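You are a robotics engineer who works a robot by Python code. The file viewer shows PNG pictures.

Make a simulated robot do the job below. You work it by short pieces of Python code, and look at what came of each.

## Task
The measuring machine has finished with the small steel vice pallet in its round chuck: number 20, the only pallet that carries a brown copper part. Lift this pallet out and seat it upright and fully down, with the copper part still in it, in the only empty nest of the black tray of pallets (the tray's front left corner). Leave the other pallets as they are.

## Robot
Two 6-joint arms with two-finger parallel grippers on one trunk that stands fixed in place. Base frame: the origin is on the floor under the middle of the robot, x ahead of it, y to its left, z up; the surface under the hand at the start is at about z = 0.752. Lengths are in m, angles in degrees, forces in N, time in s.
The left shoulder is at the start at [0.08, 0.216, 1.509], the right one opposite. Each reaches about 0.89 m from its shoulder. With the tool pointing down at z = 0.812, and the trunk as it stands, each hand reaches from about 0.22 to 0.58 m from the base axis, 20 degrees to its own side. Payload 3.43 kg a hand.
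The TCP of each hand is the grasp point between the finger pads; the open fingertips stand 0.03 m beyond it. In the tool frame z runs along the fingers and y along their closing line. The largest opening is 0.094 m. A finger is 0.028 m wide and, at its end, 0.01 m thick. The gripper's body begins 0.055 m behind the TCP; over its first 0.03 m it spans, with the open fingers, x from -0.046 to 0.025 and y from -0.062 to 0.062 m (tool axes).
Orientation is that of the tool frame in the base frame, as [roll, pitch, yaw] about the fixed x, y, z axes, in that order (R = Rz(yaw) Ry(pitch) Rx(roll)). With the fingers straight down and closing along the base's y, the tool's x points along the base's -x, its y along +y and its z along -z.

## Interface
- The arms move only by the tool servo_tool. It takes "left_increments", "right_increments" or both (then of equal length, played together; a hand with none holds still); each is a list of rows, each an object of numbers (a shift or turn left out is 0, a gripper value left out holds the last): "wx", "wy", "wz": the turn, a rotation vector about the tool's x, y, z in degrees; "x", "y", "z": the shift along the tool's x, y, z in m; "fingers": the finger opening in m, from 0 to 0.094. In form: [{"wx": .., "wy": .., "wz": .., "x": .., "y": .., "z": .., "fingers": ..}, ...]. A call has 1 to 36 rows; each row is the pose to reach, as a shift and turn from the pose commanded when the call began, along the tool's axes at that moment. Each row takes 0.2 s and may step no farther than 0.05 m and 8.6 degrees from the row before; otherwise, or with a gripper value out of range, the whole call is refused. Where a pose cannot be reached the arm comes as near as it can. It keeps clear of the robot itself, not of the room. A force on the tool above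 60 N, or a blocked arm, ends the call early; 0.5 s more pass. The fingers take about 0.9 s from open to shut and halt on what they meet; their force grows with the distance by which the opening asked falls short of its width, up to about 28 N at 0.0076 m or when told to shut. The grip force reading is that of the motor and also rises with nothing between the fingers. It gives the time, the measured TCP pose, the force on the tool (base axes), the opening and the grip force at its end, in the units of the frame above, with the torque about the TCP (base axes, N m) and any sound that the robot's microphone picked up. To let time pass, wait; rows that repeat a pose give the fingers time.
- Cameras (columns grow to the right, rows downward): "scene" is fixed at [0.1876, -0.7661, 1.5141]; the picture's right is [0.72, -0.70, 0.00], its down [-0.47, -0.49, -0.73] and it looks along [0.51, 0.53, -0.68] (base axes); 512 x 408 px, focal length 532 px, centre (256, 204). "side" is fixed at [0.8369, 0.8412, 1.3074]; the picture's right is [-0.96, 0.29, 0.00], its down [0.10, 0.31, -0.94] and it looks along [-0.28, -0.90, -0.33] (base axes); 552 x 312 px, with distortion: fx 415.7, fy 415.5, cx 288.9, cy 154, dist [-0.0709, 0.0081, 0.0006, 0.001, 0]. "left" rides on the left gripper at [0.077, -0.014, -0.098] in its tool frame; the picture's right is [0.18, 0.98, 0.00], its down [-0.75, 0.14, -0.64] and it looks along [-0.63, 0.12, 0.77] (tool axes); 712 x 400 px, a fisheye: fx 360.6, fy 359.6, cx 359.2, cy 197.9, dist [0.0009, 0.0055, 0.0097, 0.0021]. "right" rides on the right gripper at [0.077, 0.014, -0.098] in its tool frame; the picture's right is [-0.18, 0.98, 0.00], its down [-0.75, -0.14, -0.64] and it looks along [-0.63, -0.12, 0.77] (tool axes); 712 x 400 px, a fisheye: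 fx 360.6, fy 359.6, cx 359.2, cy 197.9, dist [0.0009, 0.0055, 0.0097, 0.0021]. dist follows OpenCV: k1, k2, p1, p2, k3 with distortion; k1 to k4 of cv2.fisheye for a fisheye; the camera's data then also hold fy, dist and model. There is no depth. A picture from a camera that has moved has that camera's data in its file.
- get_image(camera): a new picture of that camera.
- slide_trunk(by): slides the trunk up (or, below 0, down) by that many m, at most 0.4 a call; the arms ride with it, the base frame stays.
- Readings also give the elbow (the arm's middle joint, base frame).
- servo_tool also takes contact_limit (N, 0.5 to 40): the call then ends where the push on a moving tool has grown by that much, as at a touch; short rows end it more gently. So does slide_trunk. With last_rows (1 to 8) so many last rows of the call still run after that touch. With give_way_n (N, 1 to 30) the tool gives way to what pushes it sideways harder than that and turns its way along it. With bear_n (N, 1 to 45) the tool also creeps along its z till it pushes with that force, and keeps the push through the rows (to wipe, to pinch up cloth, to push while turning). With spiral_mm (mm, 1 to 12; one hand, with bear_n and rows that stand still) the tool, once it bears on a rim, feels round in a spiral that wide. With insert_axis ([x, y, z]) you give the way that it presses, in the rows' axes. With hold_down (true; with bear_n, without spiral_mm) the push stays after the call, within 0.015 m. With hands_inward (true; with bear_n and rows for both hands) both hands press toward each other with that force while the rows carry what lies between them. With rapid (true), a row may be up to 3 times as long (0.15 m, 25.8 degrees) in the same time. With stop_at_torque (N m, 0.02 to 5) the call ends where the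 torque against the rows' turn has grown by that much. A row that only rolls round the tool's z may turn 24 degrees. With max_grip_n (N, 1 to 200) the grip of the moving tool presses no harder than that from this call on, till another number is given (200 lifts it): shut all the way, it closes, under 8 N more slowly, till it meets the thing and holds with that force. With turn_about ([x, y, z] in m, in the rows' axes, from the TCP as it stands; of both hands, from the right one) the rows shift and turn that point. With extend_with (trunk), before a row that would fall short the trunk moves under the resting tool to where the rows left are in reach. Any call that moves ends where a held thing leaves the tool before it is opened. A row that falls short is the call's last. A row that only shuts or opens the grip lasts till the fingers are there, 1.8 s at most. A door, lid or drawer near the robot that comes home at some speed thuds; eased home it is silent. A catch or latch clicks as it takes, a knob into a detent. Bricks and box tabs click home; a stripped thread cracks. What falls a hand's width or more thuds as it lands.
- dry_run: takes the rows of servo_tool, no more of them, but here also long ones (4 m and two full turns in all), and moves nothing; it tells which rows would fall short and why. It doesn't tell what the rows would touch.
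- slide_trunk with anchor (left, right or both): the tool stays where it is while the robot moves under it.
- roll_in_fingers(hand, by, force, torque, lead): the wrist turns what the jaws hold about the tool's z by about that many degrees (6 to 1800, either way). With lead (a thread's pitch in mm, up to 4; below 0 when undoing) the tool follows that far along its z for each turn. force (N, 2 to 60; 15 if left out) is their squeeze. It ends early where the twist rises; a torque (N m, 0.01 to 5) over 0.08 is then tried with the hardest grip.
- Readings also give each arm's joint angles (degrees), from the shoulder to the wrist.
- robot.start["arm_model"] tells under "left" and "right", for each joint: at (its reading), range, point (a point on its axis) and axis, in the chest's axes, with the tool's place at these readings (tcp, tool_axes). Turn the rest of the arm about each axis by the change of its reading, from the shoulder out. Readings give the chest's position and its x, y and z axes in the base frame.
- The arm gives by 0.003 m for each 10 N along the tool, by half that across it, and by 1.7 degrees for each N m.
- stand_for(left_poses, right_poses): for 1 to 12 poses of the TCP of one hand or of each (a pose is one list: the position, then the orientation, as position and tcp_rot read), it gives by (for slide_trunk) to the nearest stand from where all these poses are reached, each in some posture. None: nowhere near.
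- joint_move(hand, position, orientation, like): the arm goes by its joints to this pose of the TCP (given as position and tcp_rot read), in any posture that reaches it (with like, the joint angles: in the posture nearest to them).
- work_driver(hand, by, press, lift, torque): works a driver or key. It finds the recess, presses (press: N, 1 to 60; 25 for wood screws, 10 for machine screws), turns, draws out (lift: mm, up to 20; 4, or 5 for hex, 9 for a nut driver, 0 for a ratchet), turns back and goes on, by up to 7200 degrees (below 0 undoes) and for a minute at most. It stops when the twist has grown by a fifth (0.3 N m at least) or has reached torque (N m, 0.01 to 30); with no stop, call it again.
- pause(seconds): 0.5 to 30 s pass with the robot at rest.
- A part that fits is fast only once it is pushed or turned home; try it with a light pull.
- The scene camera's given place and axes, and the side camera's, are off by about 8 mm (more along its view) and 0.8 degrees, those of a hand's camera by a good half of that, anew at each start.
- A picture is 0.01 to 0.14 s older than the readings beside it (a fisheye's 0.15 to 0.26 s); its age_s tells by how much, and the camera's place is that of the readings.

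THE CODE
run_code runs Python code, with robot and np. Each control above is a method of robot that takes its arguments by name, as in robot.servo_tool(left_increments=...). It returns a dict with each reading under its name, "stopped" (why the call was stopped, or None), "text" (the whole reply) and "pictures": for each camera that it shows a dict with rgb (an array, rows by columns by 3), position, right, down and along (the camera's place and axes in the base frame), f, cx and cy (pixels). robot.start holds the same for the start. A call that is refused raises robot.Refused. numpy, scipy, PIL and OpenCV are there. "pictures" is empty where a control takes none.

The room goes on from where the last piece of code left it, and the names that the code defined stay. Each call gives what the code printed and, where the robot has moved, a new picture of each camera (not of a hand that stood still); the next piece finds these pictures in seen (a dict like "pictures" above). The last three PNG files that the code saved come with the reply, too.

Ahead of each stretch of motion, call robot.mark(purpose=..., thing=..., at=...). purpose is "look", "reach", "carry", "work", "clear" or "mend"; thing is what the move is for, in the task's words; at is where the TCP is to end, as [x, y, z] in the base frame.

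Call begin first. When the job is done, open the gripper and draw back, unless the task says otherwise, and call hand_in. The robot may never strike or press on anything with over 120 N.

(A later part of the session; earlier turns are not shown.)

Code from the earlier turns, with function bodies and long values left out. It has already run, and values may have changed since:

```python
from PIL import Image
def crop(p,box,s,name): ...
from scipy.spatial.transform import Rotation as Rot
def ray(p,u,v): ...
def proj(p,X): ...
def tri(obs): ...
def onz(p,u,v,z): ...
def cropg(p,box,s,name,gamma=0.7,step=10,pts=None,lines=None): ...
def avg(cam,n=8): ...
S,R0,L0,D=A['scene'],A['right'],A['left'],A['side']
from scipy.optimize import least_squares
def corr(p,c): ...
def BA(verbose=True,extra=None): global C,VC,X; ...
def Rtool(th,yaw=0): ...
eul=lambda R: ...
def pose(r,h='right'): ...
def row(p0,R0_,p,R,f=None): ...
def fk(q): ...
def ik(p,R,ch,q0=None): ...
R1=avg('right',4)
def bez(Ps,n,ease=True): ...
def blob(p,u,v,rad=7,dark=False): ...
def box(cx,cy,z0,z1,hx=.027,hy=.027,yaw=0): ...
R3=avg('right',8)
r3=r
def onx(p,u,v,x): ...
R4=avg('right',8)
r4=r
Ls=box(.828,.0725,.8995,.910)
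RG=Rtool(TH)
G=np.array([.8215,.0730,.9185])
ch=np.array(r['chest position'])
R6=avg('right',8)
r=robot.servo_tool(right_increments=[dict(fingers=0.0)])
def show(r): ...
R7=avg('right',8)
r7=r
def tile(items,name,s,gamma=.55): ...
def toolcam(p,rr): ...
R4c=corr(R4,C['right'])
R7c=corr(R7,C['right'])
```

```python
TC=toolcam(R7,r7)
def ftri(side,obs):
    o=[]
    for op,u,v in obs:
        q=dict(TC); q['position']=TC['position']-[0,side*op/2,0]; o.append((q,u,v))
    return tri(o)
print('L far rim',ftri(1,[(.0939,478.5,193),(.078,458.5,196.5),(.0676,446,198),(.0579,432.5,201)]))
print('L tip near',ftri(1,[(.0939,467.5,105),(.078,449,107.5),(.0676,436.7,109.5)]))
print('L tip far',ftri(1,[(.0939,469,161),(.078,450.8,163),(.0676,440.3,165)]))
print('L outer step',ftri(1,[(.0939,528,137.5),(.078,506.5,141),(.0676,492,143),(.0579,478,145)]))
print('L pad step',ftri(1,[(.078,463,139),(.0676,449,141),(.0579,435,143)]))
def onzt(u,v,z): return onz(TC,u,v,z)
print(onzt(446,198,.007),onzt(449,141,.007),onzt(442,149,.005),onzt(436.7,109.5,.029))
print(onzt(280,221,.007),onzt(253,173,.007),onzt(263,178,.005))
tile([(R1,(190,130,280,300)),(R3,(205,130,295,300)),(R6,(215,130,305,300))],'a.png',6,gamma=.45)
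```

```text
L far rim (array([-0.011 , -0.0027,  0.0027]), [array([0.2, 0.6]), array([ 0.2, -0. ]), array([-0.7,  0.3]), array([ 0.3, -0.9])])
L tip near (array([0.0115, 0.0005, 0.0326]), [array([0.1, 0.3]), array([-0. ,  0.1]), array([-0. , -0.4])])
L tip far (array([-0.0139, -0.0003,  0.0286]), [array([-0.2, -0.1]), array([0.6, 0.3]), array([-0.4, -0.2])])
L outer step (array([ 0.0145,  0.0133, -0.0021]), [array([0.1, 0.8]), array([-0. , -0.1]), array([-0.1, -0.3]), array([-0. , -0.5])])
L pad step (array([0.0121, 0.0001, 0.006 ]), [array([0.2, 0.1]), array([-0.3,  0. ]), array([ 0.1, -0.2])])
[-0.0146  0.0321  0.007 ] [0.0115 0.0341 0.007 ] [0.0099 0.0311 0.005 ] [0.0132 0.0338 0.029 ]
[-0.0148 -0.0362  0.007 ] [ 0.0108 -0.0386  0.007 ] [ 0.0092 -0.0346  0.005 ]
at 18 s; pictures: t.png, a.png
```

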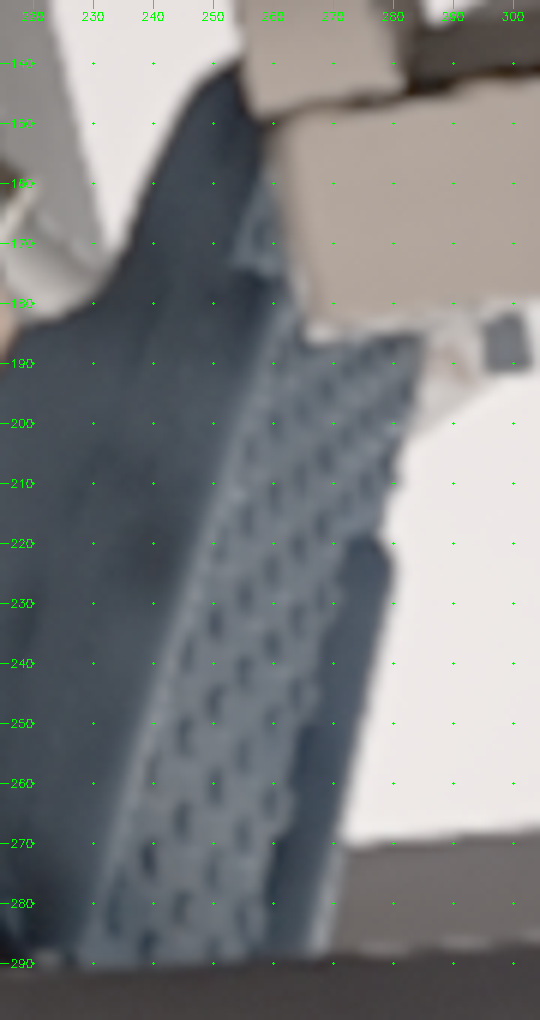

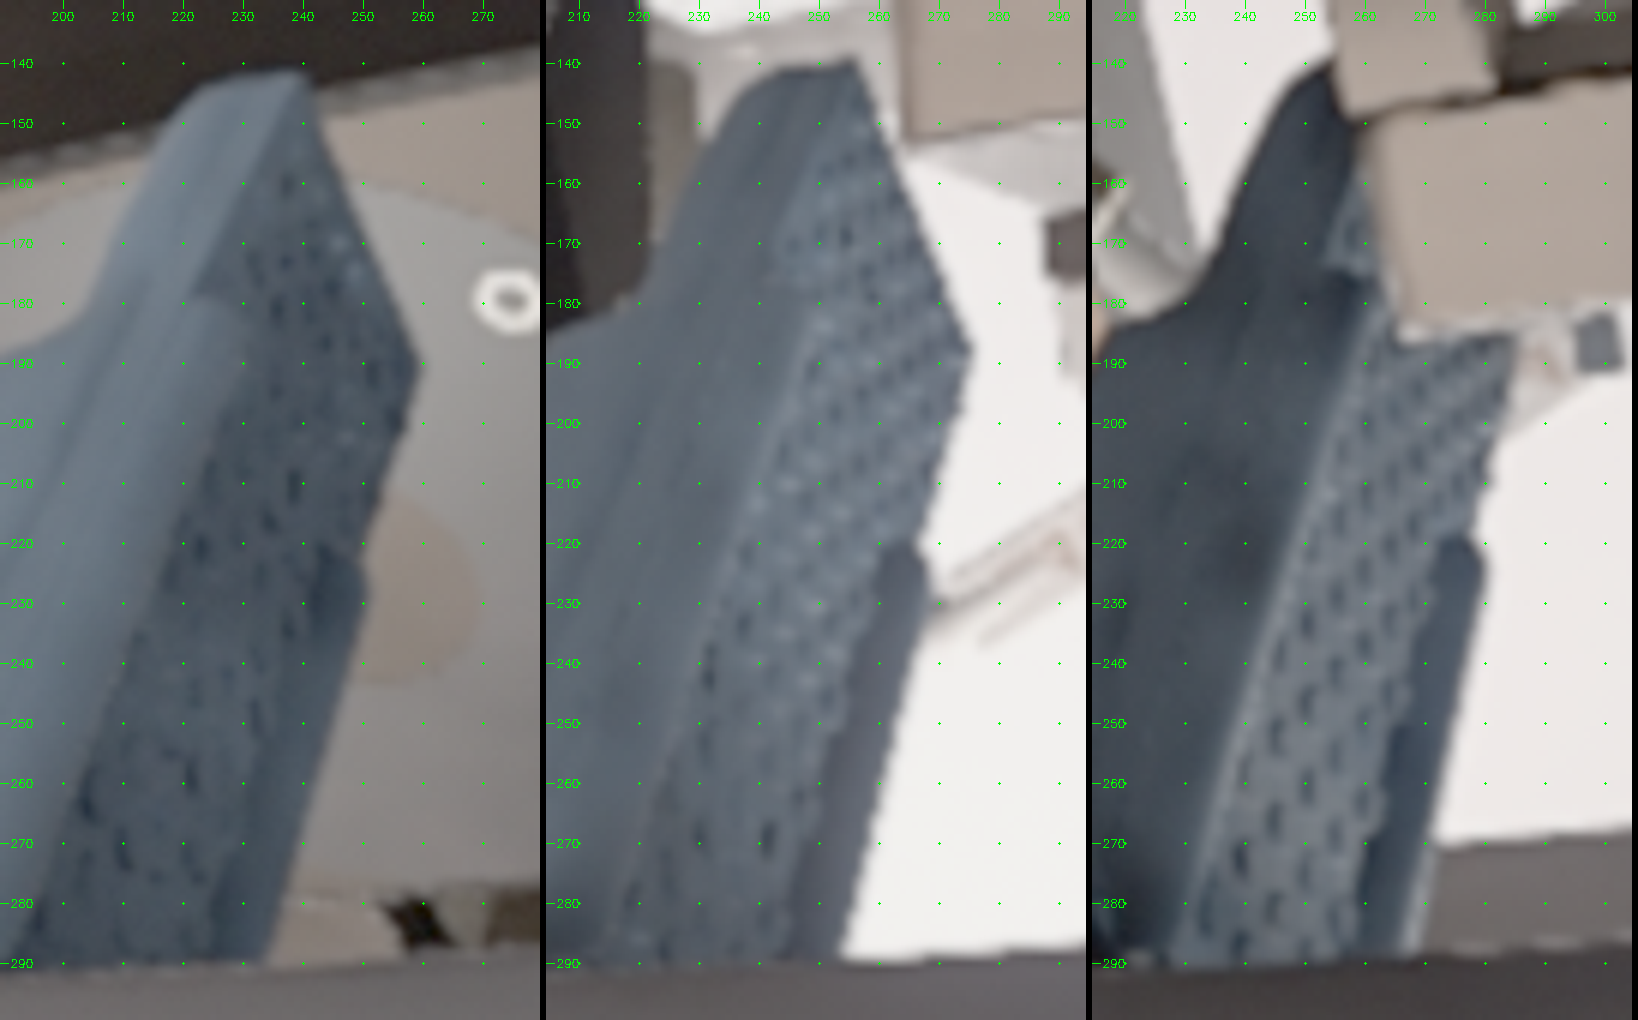

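```python
p0,Rr0=pose(r)
rows=[row(p0,Rr0,p0+[0,0,h],Rr0) for h in (.001,.003,.005,.006,.006,.006)]
robot.mark(purpose='carry',thing='vice pallet number 20',at=(p0+[0,0,.006]).tolist())
r=robot.servo_tool(right_increments=rows,contact_limit=14); show(r)
R8=avg('right',8); r8=r
tile([(R7,(225,70,465,240)),(R8,(225,70,465,240))],'a.png',4)
```

```text
time: 19.2
right_position: [0.822, 0.0724, 0.9228]
right_tcp_rot: [-179.4, 67.9, -179.7]
right_wrist_force: [1.3, -0.1, -3.2]
right_mean force: [0.55, -0.1, -3.69]
right_torque: [0.08, -0.01, -0.02]
right_opening: 0.0579
right_grip_force: 28.3
right_joint angles: [-27.7, 52.3, 0.0, 32.4, -55.5, -31.8, 62.1]
right_elbow: [0.353, -0.0717, 1.0656]
right joints allow a turn about the tool's z of: [110.0, -230.0]
at 19 s; pictures: scene, right, side, t.png, a.png
```

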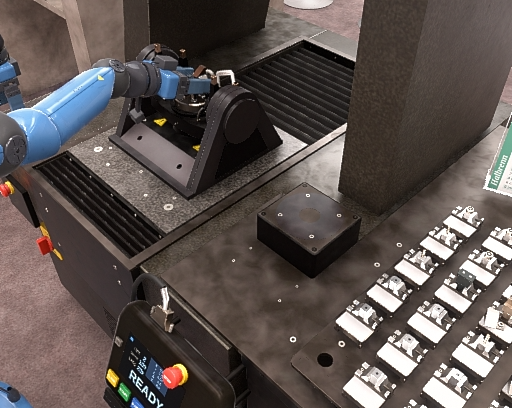

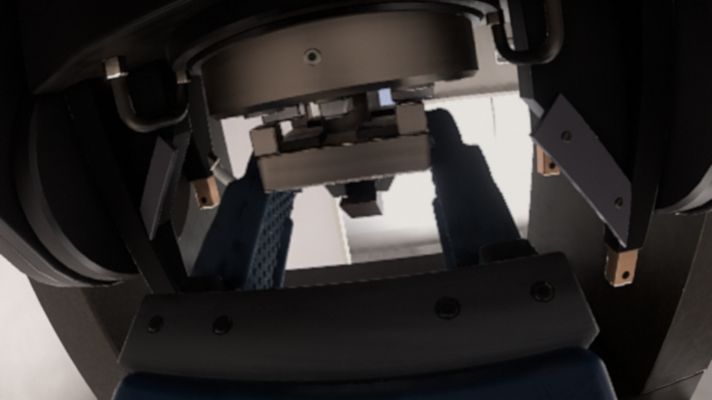

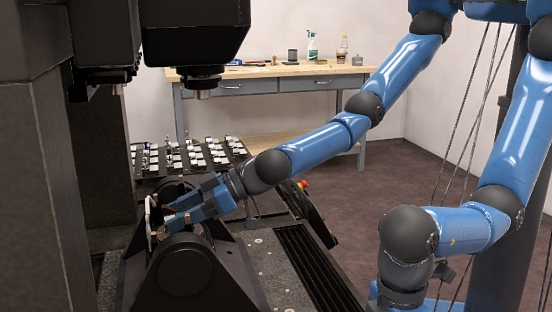

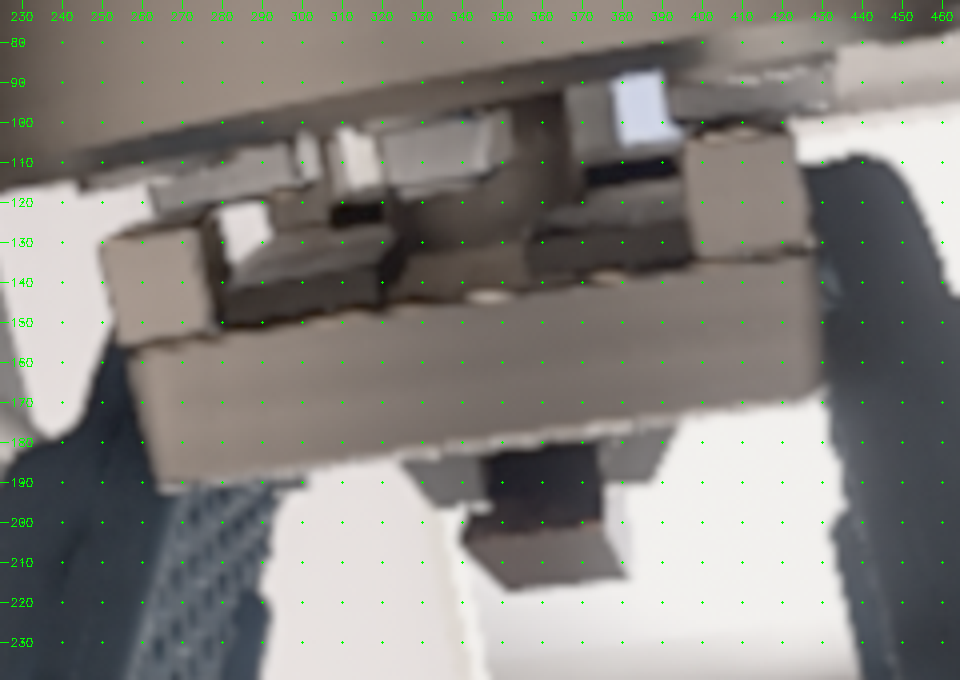

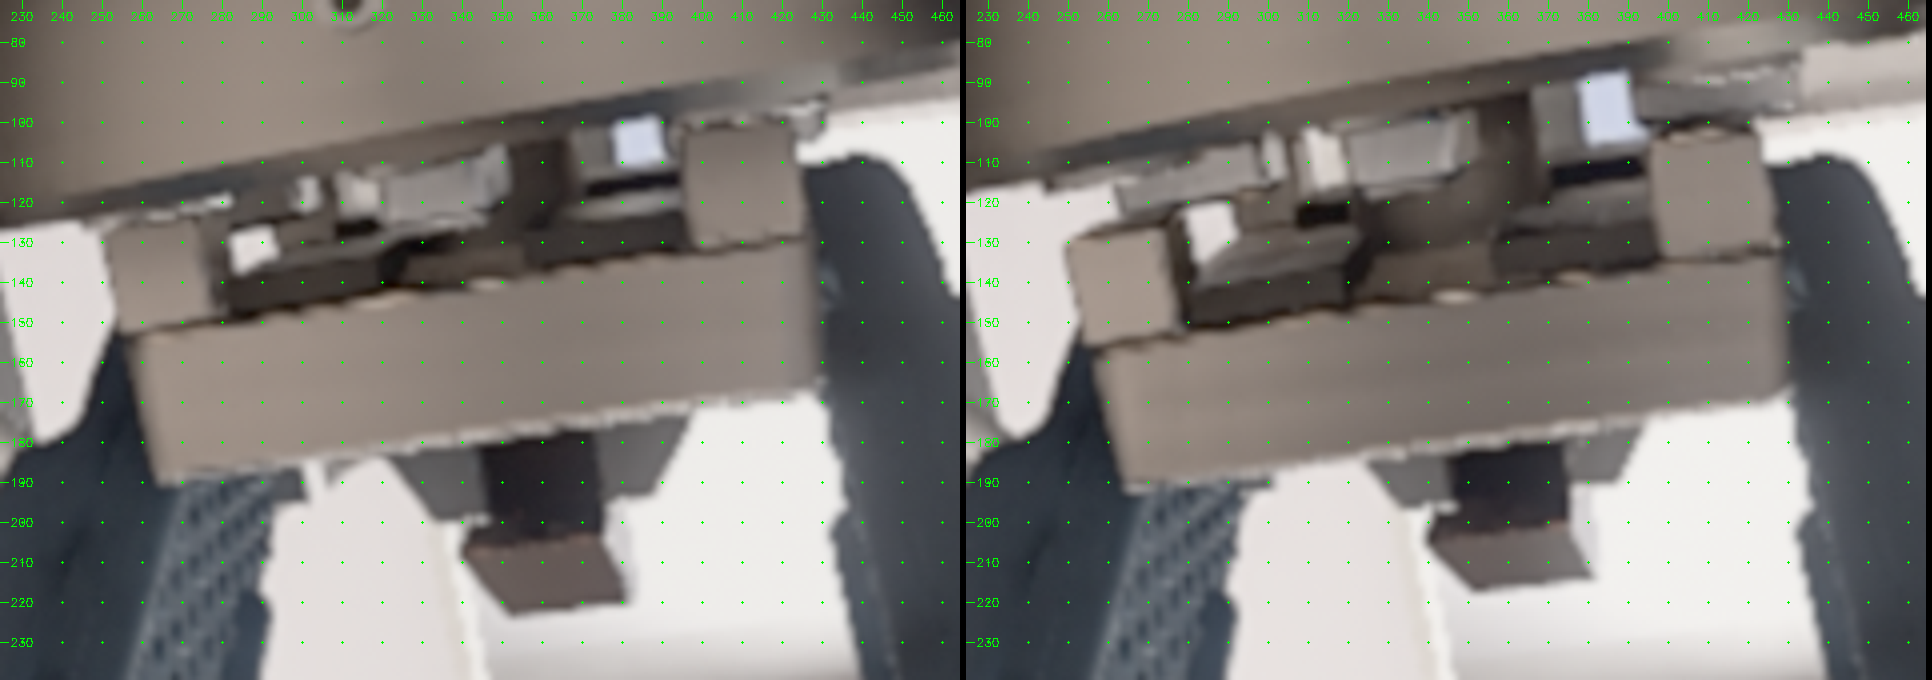

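```python
p0,Rr0=pose(r)
def rel(d,f=None): return row(p0,Rr0,p0+np.array(d),Rr0,f)
rows=[rel([0,0,-.003]),rel([0,0,-.006]),rel([0,0,-.007]),rel([0,0,-.007],.068)]+[rel([x,0,-.007]) for x in (.003,.010,.017,.0205)]+[rel([.0205,0,-.007],0.)]
d=robot.dry_run(right_increments=rows+[rel([.0205,0,.06])]); print(d['text'])
print(ik(p0+[.0205,0,-.005],RG,ch,r['right_joint angles']))
Dc=corr(D,C['side'])
for uv in [(150,215),(150,230),(151,248)]:
    o,dd=ray(Dc,*uv); print([(o+dd*(y-o[1])/dd[1]).round(3) for y in (.03,.07,.12)])
```

```text
right hand would fall short: row 7, 8, 9 (row 7: the arm is stretched; short by 0.007 m and 0.0 degrees; another posture of the arm reaches the last pose; with extend_with the robot looks for a place from which the rows are in reach)
(array([-26.3,  61.7,  -0. ,  12.5, -71.3, -24.7,  80. ]), 0.911, array([[ 0.381, -0.066,  1.12 ],
       [ 0.646,  0.065,  0.998]]))
[array([0.881, 0.03 , 0.908]), array([0.878, 0.07 , 0.928]), array([0.875, 0.12 , 0.952])]
[array([0.885, 0.03 , 0.873]), array([0.882, 0.07 , 0.895]), array([0.879, 0.12 , 0.922])]
[array([0.887, 0.03 , 0.83 ]), array([0.885, 0.07 , 0.854]), array([0.881, 0.12 , 0.883])]
at 19 s; pictures: scene, side
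```

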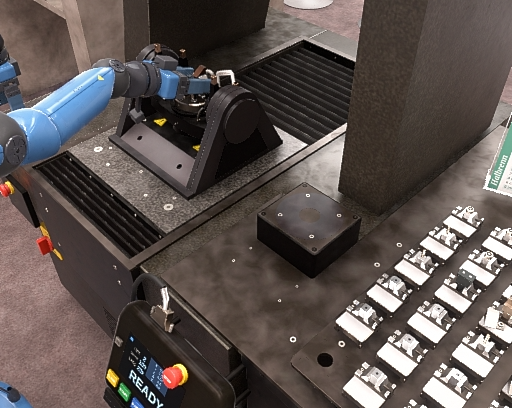

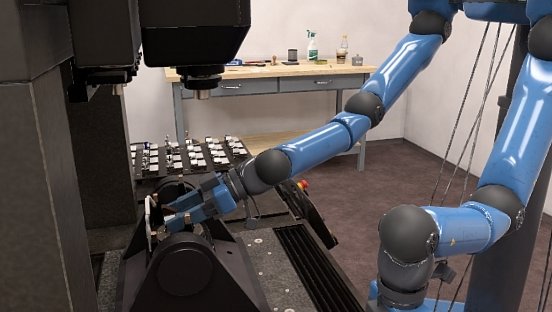

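```python
pl,Rl=pose(r,'left')
for th in (10,15,20):
    print(th,robot.dry_run(left_increments=[row(pl,Rl,pl+[0,0,.09],Rtool(th))])['text'])
for dn in (.07,.09,.11):
    print(dn,robot.dry_run(right_increments=[row(p0,Rr0,np.array(t)+[0,0,dn],RG) for t in ([.842,.073,.917],[.842,.073,.99],[.70,.05,1.0],[.62,-.3,.95],[.591,-.528,.88],[.591,-.528,.81],[.53,-.528,.9])])['text'])
    c2=ch-[0,0,dn]
    print(ik(np.array([.842,.073,.917]),RG,c2,r['right_joint angles']),ik(np.array([.591,-.528,.813]),RG,c2))
```

```text
10 left hand would fall short: row 1 (row 1: joint 5 at its end (1 is at the shoulder); short by 0.035 m and 4.0 degrees; the last pose is in reach with the trunk moved by 0.05 m; with extend_with the robot looks for a place from which the rows are in reach)
15 every row is in reach
20 every row is in reach
0.07 every row is in reach
(array([-26.7,  56.5,   0. ,  35.4, -46. , -35.4,  50.8]), 0.0, array([[ 0.367, -0.07 ,  1.02 ],
       [ 0.652,  0.073,  0.994]])) (array([ 44.2,  15.4,  -0. ,  88.5,  51. , -56.3, -54.5]), 0.0, array([[ 0.174, -0.307,  0.85 ],
       [ 0.401, -0.528,  0.89 ]]))
0.09 every row is in reach
(array([-26.7,  56.1,   0. ,  39.7, -42.3, -38.2,  46.2]), 0.0, array([[ 0.366, -0.071,  0.998],
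       [ 0.652,  0.073,  0.994]])) (array([ 44.2,  15.9,  -0. ,  91.4,  49.3, -58.4, -51.4]), 0.0, array([[ 0.176, -0.309,  0.831],
       [ 0.401, -0.528,  0.89 ]]))
0.11 every row is in reach
(array([-26.7,  56.2,   0. ,  43.1, -39.5, -40.8,  42.6]), 0.0, array([[ 0.367, -0.07 ,  0.979],
       [ 0.652,  0.073,  0.994]])) (array([ 44.2,  16.6,   0. ,  94.1,  47.8, -60.7, -48.4]), 0.0, array([[ 0.179, -0.312,  0.812],
       [ 0.401, -0.528,  0.89 ]]))
at 19 s; pictures: scene, side
```

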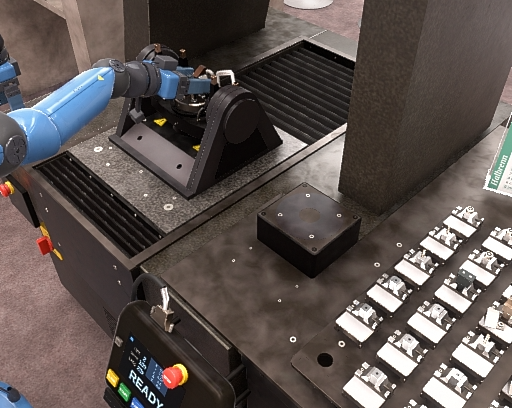

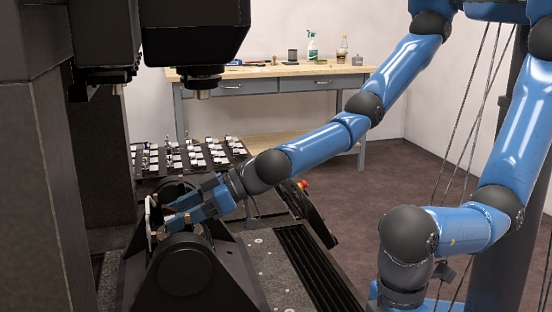

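```python
rowsR=[rel([0,0,-.001]),rel([0,0,-.003]),rel([0,0,-.005]),rel([0,0,-.0055]),rel([0,0,-.0055],.070),rel([0,0,-.0055],.070)]
rowsL=[row(pl,Rl,pl+[0,0,.09*a],Rtool(18*a)) for a in (.08,.28,.54,.78,.94,1)]
robot.mark(purpose='mend',thing='vice pallet number 20',at=[.822,.073,.9185])
r=robot.servo_tool(right_increments=rowsR,left_increments=rowsL); print(r['text'])
if r['stopped'] is None and r['right_opening']>.066 and r['left_position'][2]>.905:
    r=robot.slide_trunk(by=-.09,anchor='right'); print(r['text'])
R9=avg('right',8); r9=r
cropg(corr(R9,C['right']),(200,80,520,330),4,'a.png',step=20,lines=Ls)
```

```text
time: 20.9
left_position: [0.5476, 0.4342, 0.9169]
left_tcp_rot: [-179.8, 18.1, 180.0]
left_wrist_force: [-0.4, -0.2, 0.4]
left_torque: [0.04, 0.0, -0.01]
left_opening: 0.0938
left_grip_force: 0.1
left_joint angles: [28.5, 25.0, 0.0, 103.1, 9.2, -111.9, -23.9]
left_elbow: [0.2429, 0.307, 0.9448]
right_position: [0.8206, 0.0726, 0.9172]
right_tcp_rot: [-179.4, 68.1, -179.8]
right_wrist_force: [-0.3, 0.2, -0.7]
right_torque: [0.03, 0.01, -0.01]
right_opening: 0.07
right_grip_force: 0.1
right_joint angles: [-27.7, 53.0, 0.0, 29.9, -58.3, -30.8, 65.3]
right_elbow: [0.3566, -0.0718, 1.0707]
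left joints allow a turn about the tool's z of: [140.0, -190.0]
right joints allow a turn about the tool's z of: [100.0, -230.0]
trunk travel left (down, up): [-0.59, 0.25]
chest position: [0.0002, 0.0005, 1.2592]
chest axes: [[1.0, 0.0, -0.0002], [0.0, 1.0, -0.0001], [0.0002, 0.0001, 1.0]]
time: 22.9
left_position: [0.5475, 0.4345, 0.8272]
left_tcp_rot: [-179.8, 18.1, 180.0]
left_wrist_force: [0.0, -0.2, -0.5]
left_torque: [0.01, 0.0, -0.01]
left_opening: 0.0938
left_grip_force: 0.0
left_joint angles: [28.5, 24.9, 0.0, 103.1, 9.2, -111.9, -23.9]
left_elbow: [0.2439, 0.3064, 0.8572]
right_position: [0.8212, 0.072, 0.9187]
right_tcp_rot: [-179.4, 68.1, -179.6]
right_wrist_force: [-1.0, 0.2, 0.7]
right_torque: [0.01, -0.03, 0.01]
right_opening: 0.07
right_grip_force: 0.2
right_joint angles: [-27.7, 50.6, 0.0, 51.0, -39.4, -43.2, 41.9]
right_elbow: [0.3502, -0.073, 0.9666]
trunk travel left (down, up): [-0.5, 0.34]
chest position: [-0.0002, 0.0002, 1.1697]
chest axes: [[1.0, 0.0, -0.0003], [0.0, 1.0, -0.0001], [0.0003, 0.0001, 1.0]]
at 23 s; pictures: scene, right, left, side, a.png
```

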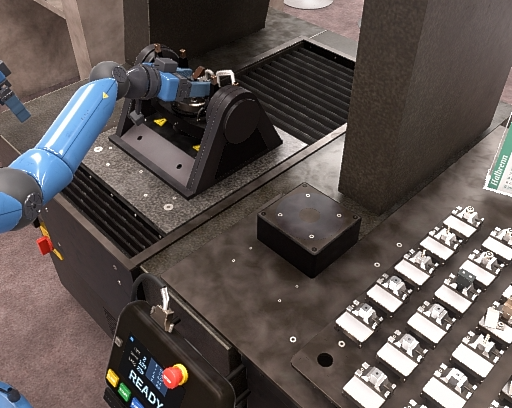

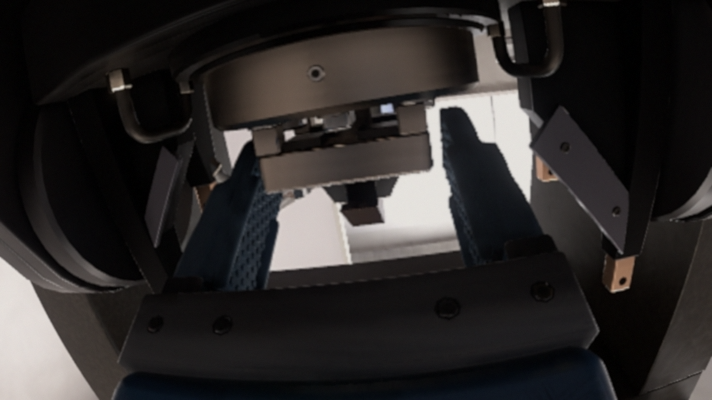

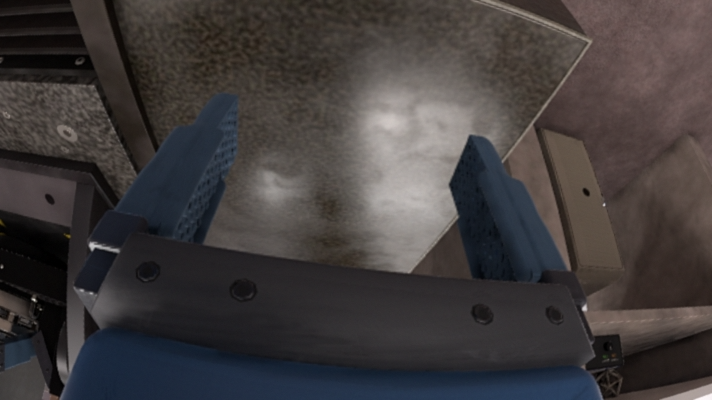

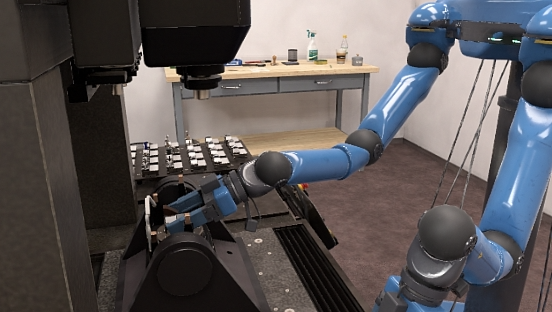

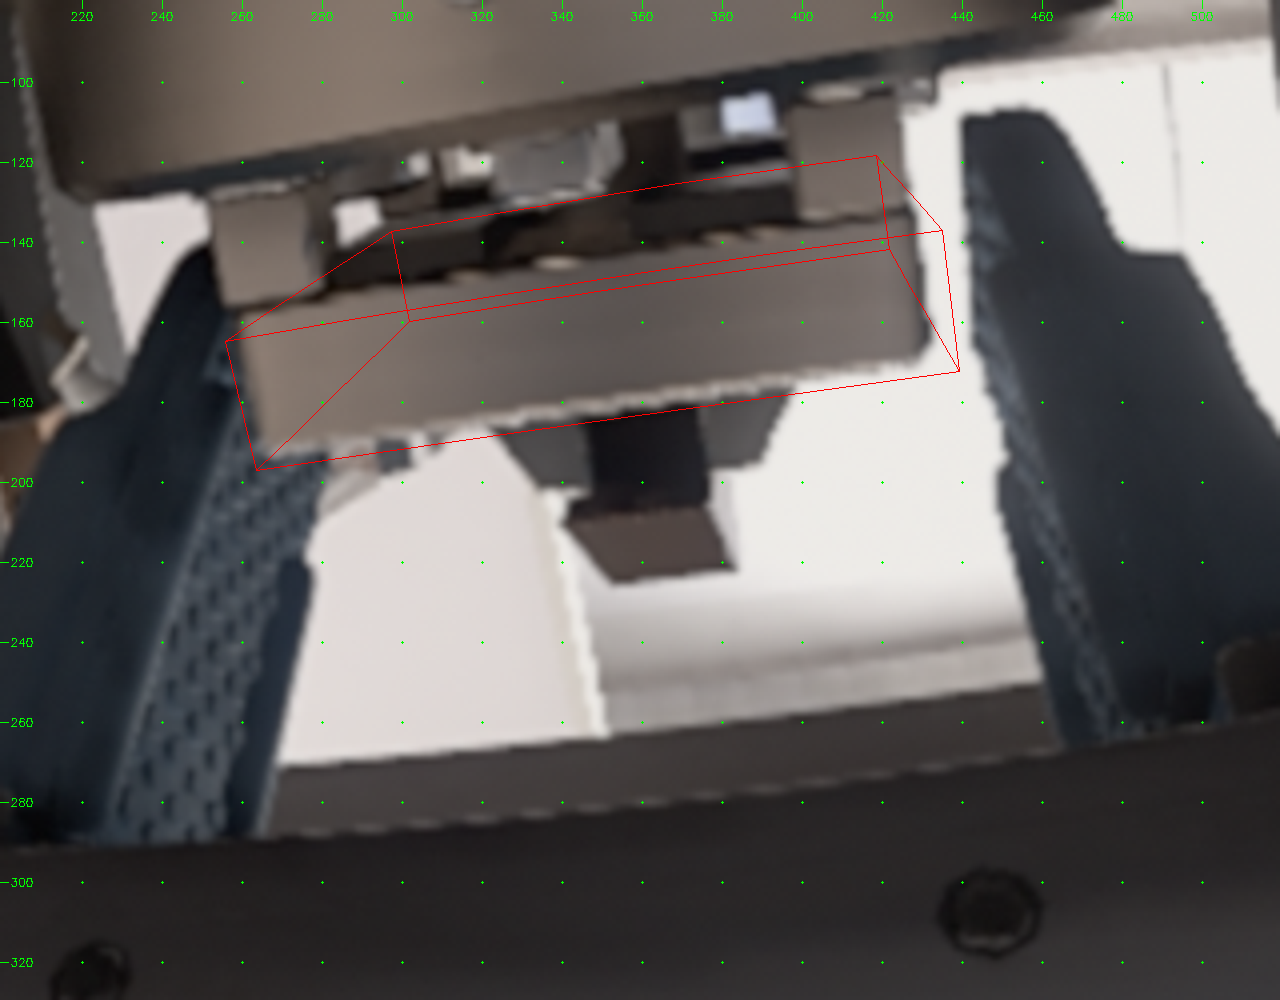

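```python
p0,Rr0=pose(r)
rows=[rel([x,0,-.0007*x/.019]) for x in (.003,.009,.0155,.019)]+[rel([.019,0,-.0007],0.)]
robot.mark(purpose='mend',thing='vice pallet number 20',at=(p0+[.019,0,-.0007]).tolist())
r=robot.servo_tool(right_increments=rows,contact_limit=8); show(r)
R10=avg('right',8); r10=r
cropg(corr(R10,C['right']),(190,60,520,300),4,'a.png',step=20,lines=Ls)
D10=avg('side',5); cropg(D10,(135,170,245,260),11,'c.png')
```

```text
time: 25.4
right_position: [0.8402, 0.0728, 0.9166]
right_tcp_rot: [-179.4, 68.1, -179.6]
right_wrist_force: [-1.6, 1.7, 0.0]
right_torque: [-0.01, -0.04, -0.04]
right_opening: 0.0582
right_grip_force: 27.7
right_joint angles: [-26.8, 55.2, 0.0, 41.5, -42.2, -39.0, 45.7]
right_elbow: [0.3612, -0.0709, 0.993]
right joints allow a turn about the tool's z of: [120.0, -210.0]
at 25 s; pictures: scene, right, side, a.png, c.png
```

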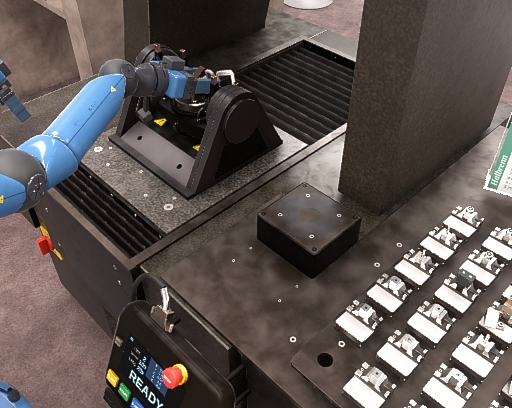

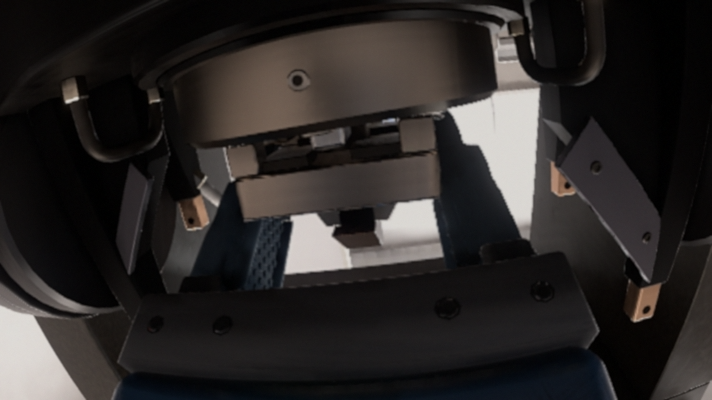

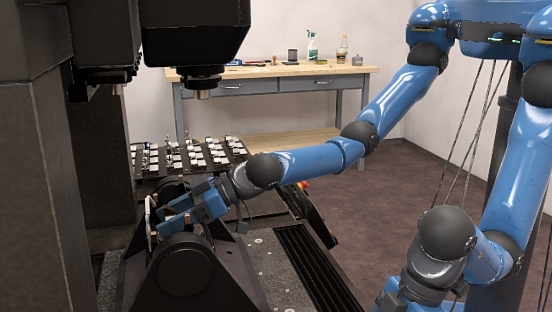

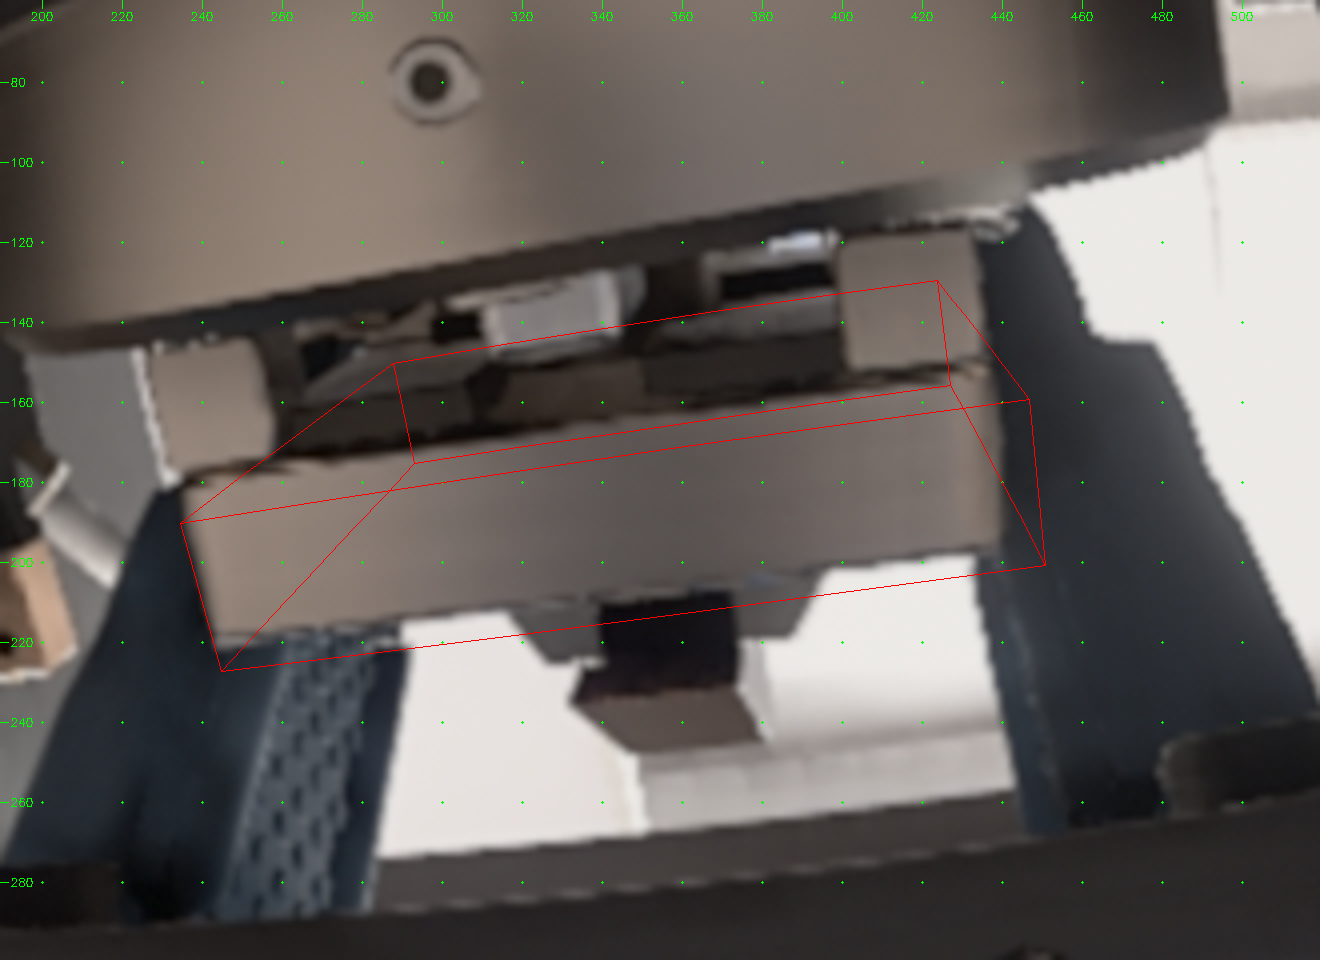

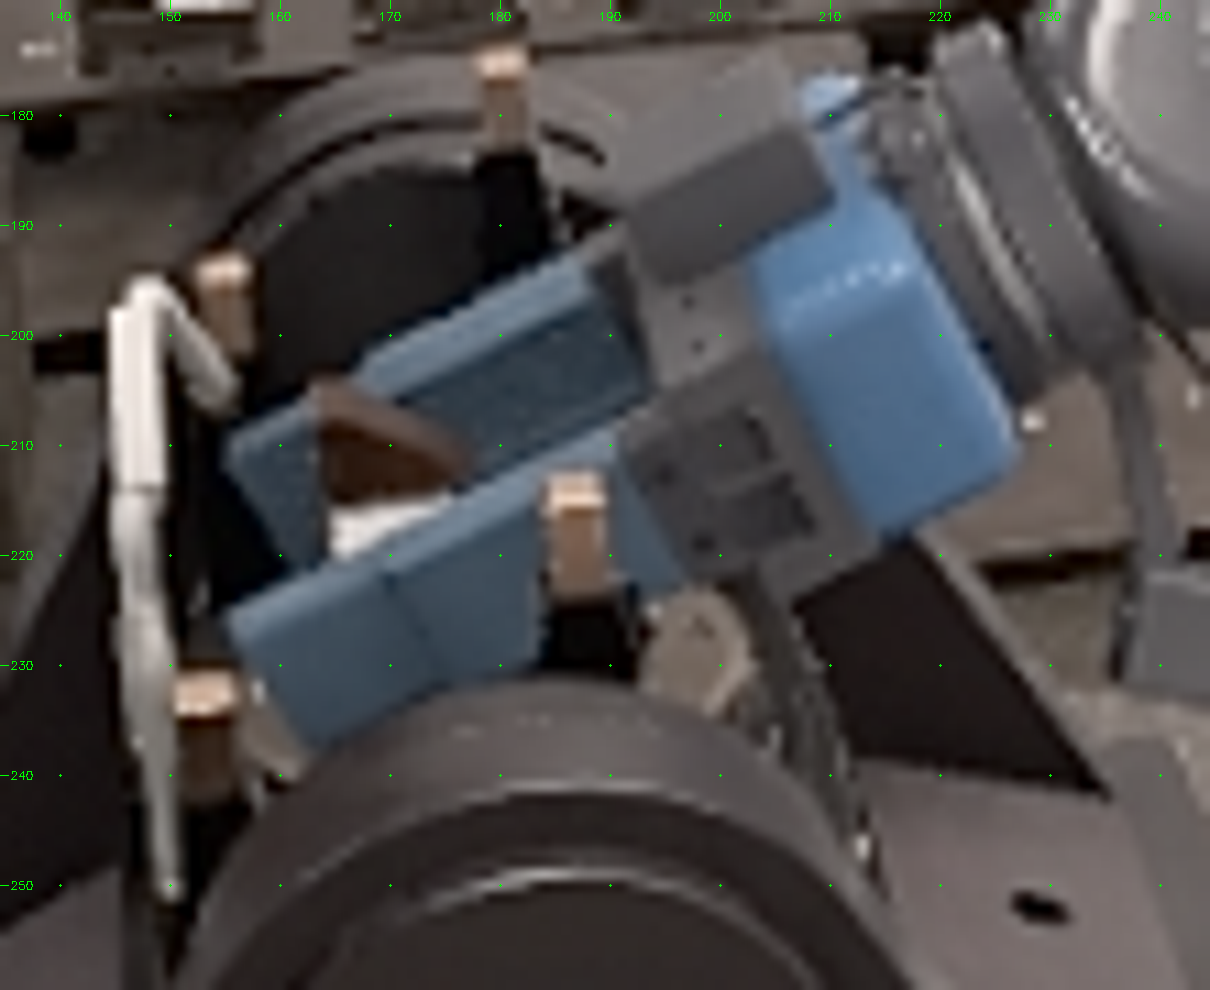

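```python
p0,Rr0=pose(r)
rows=[rel([0,0,h]) for h in (.001,.003,.006,.008,.009,.009,.009)]
robot.mark(purpose='carry',thing='vice pallet number 20',at=(p0+[0,0,.009]).tolist())
r=robot.servo_tool(right_increments=rows,contact_limit=14); show(r)
R11=avg('right',8); r11=r
tile([(R10,(210,60,460,270)),(R11,(210,60,460,270))],'a.png',4)
```

```text
time: 27.1
right_position: [0.8417, 0.0717, 0.9259]
right_tcp_rot: [-179.8, 67.9, 179.9]
right_wrist_force: [-1.1, 2.3, -4.2]
right_mean force: [-1.79, 1.85, -4.65]
right_torque: [0.07, 0.03, -0.03]
right_opening: 0.0582
right_grip_force: 27.3
right_joint angles: [-26.8, 55.5, 0.0, 42.6, -40.9, -40.0, 44.2]
right_elbow: [0.3653, -0.0724, 0.9955]
right joints allow a turn about the tool's z of: [120.0, -210.0]
at 27 s; pictures: scene, right, side, t.png
```

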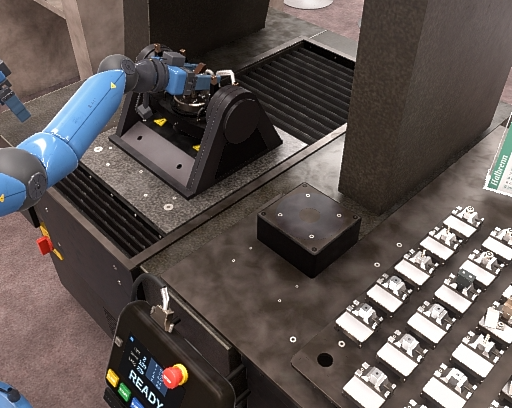

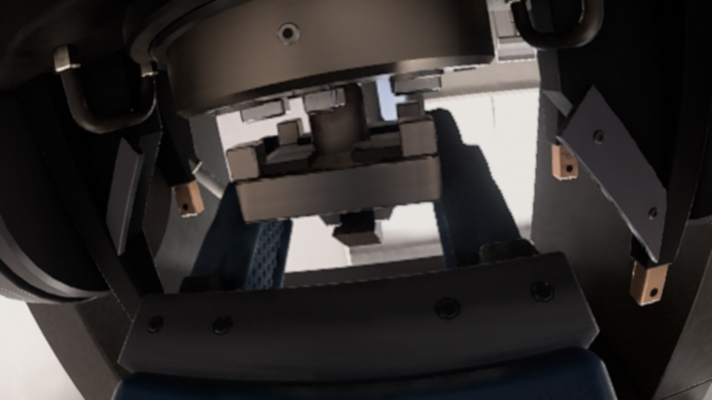

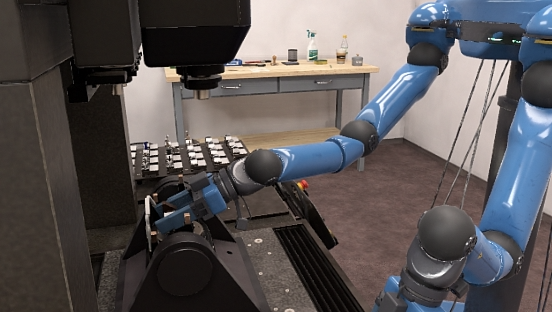

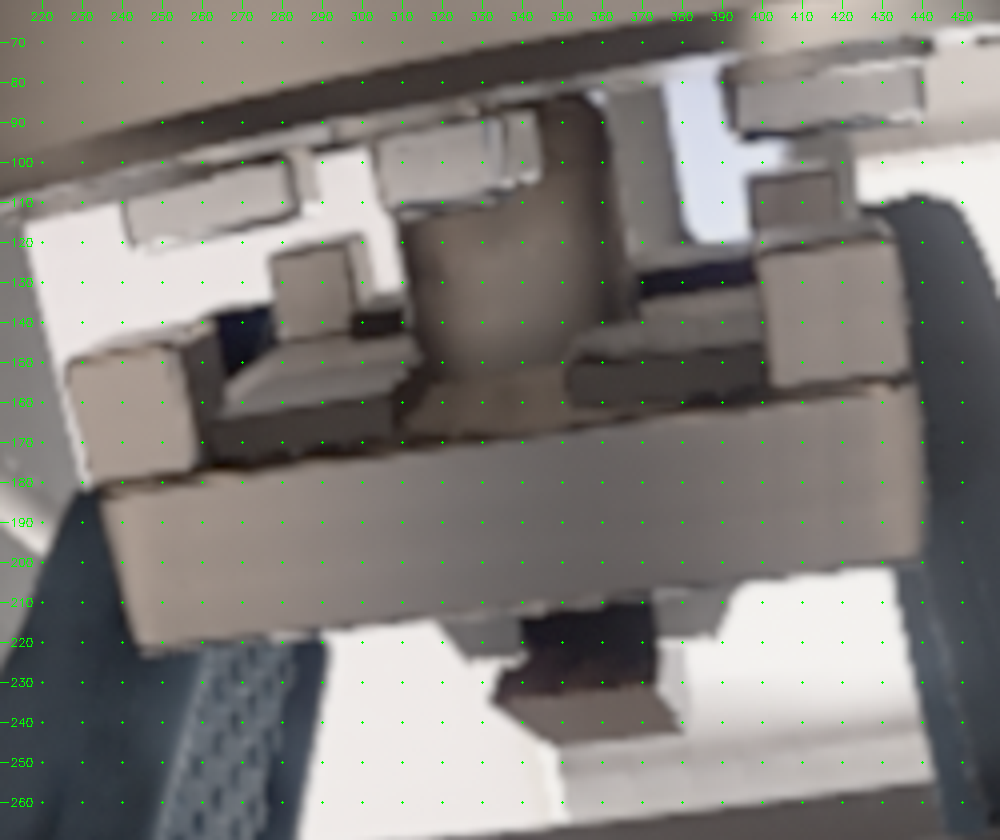

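```python
p0,Rr0=pose(r)
rows=[rel([-.001*min(1,h/.004),.0008*min(1,h/.004),h]) for h in (.001,.004,.008,.012,.016,.019,.021,.021,.021)]
robot.mark(purpose='carry',thing='vice pallet number 20',at=(p0+[-.001,.0008,.021]).tolist())
r=robot.servo_tool(right_increments=rows,contact_limit=6); show(r)
R12=avg('right',8); r12=r
tile([(R11,(210,0,460,270)),(R12,(210,0,460,270))],'b.png',4)
```

```text
time: 29.1
right_position: [0.8397, 0.0732, 0.9475]
right_tcp_rot: [-179.4, 68.2, -179.5]
right_wrist_force: [-0.6, -0.4, -3.4]
right_mean force: [-0.39, -0.2, -3.75]
right_torque: [0.03, 0.01, -0.01]
right_opening: 0.0582
right_grip_force: 28.0
right_joint angles: [-26.9, 55.5, 0.0, 46.4, -38.4, -43.0, 40.6]
right_elbow: [0.3647, -0.0713, 0.9967]
right joints allow a turn about the tool's z of: [130.0, -210.0]
at 29 s; pictures: scene, right, side, t.png
```

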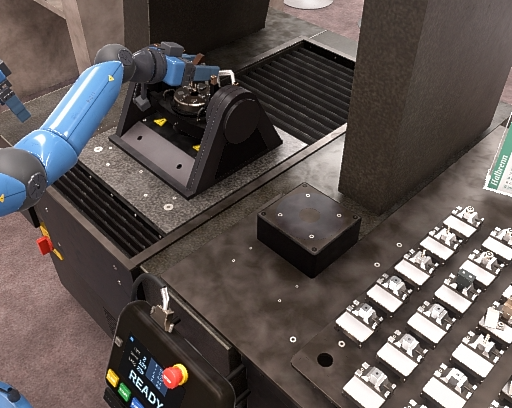

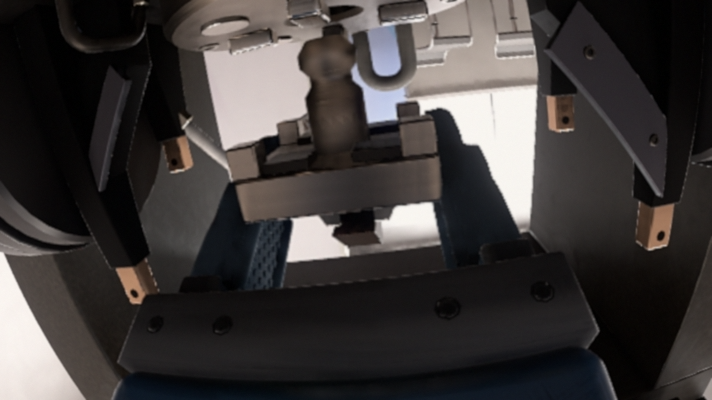

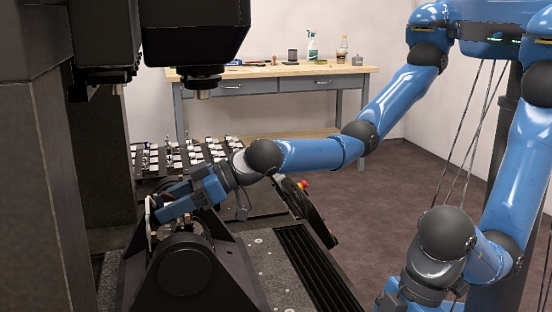

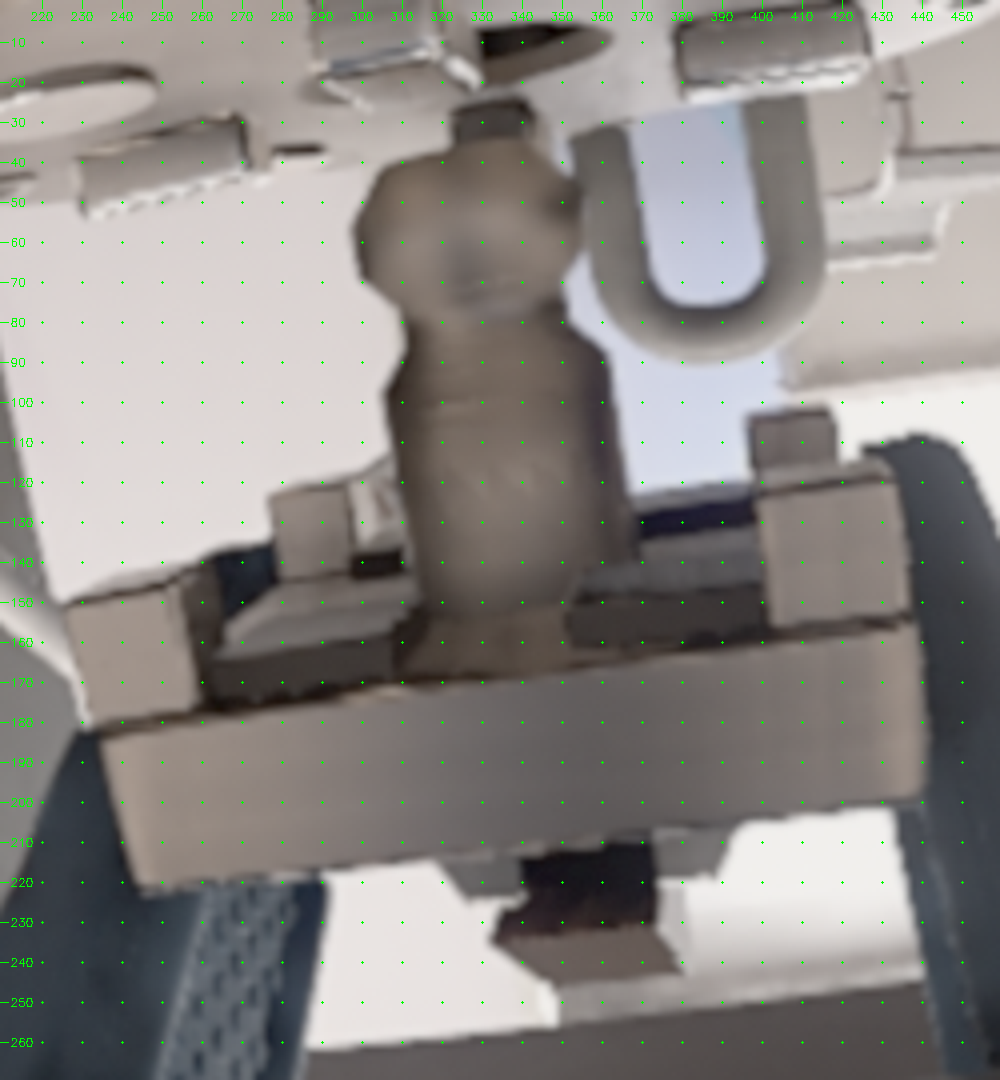

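```python
R12c=corr(R12,C['right']); p12,Rr12=pose(r12)
for n,uv in dict(tip=(331.5,26),hR=(297.5,60),hL=(355,52),sR=(311,135),sL=(368,126)).items(): print(n,onx(R12c,*uv,.828))
# pallet pose by its feet and corners
def pfit(cam,obs,x0):
    M=np.array([o[0] for o in obs]); U=np.array([o[1] for o in obs])
    f=lambda x:(proj(cam,Rot.from_rotvec(x[3:]).apply(M)+x[:3])-U).ravel()
    s=least_squares(f,x0,x_scale=.001); return s.x,s.fun.round(1)
print('chuck bore',[onz(R12c,*uv,.888) for uv in [(363,8),(332,19)]])
Sc=corr(S,C['scene'])
print('hole rim',[onz(Sc,*uv,X['hole'][2]) for uv in [(316.7,358.7),(332.5,360),(324,352.4),(325.2,366.5)]])
print('pendant right end',[onz(Sc,235,397,z) for z in (.73,.75,.77)],[onz(Sc,222,395,z) for z in (.75,.77)])
print('table front edge',onz(Sc,240,352,.754),onz(Sc,300,406,.754),'tray corner',onz(Sc,290.5,362,.787),onz(Sc,340,405,.787),onz(Sc,330,323,.787))
print('hooks',onz(Sc,243,366,.74),onz(Sc,228,378,.74))
print('cam rel',R12c['position']-p12)
print('tray yaw',np.degrees(np.arctan2(*(X['p4']-X['p1'])[[1,0]])),np.degrees(np.arctan2(*(X['p2']-X['p3'])[[1,0]])),np.degrees(np.arctan2(*(X['ring']-X['hole'])[[1,0]])))
cropg(avg('side',5),(135,150,275,260),9,'c.png')
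```

```text
tip [0.828  0.0744 0.8892]
hR [0.828  0.0622 0.8977]
hL [0.828  0.0801 0.8987]
sR [0.828 0.062 0.922]
sL [0.828  0.0803 0.9221]
chuck bore [array([0.8158, 0.0851, 0.888 ]), array([0.8232, 0.0755, 0.888 ])]
hole rim [array([ 0.5703, -0.5186,  0.7874]), array([ 0.5858, -0.5368,  0.7874]), array([ 0.5866, -0.5193,  0.7874]), array([ 0.5695, -0.5362,  0.7874])]
pendant right end [array([ 0.4583, -0.4543,  0.73  ]), array([ 0.4517, -0.4622,  0.75  ]), array([ 0.445 , -0.4701,  0.77  ])] [array([ 0.4397, -0.4461,  0.75  ]), array([ 0.4334, -0.4544,  0.77  ])]
table front edge [ 0.5081 -0.4131  0.754 ] [ 0.5099 -0.5416  0.754 ] tray corner [ 0.5377 -0.4944  0.787 ] [ 0.5382 -0.5901  0.787 ] [ 0.6349 -0.4911  0.787 ]
hooks [ 0.4999 -0.4285  0.74  ] [ 0.4686 -0.4273  0.74  ]
cam rel [-0.1232  0.0143 -0.0376]
tray yaw -0.5883518705682494 -0.33645716657095714 0.2725678895061442
at 29 s; pictures: c.png
```

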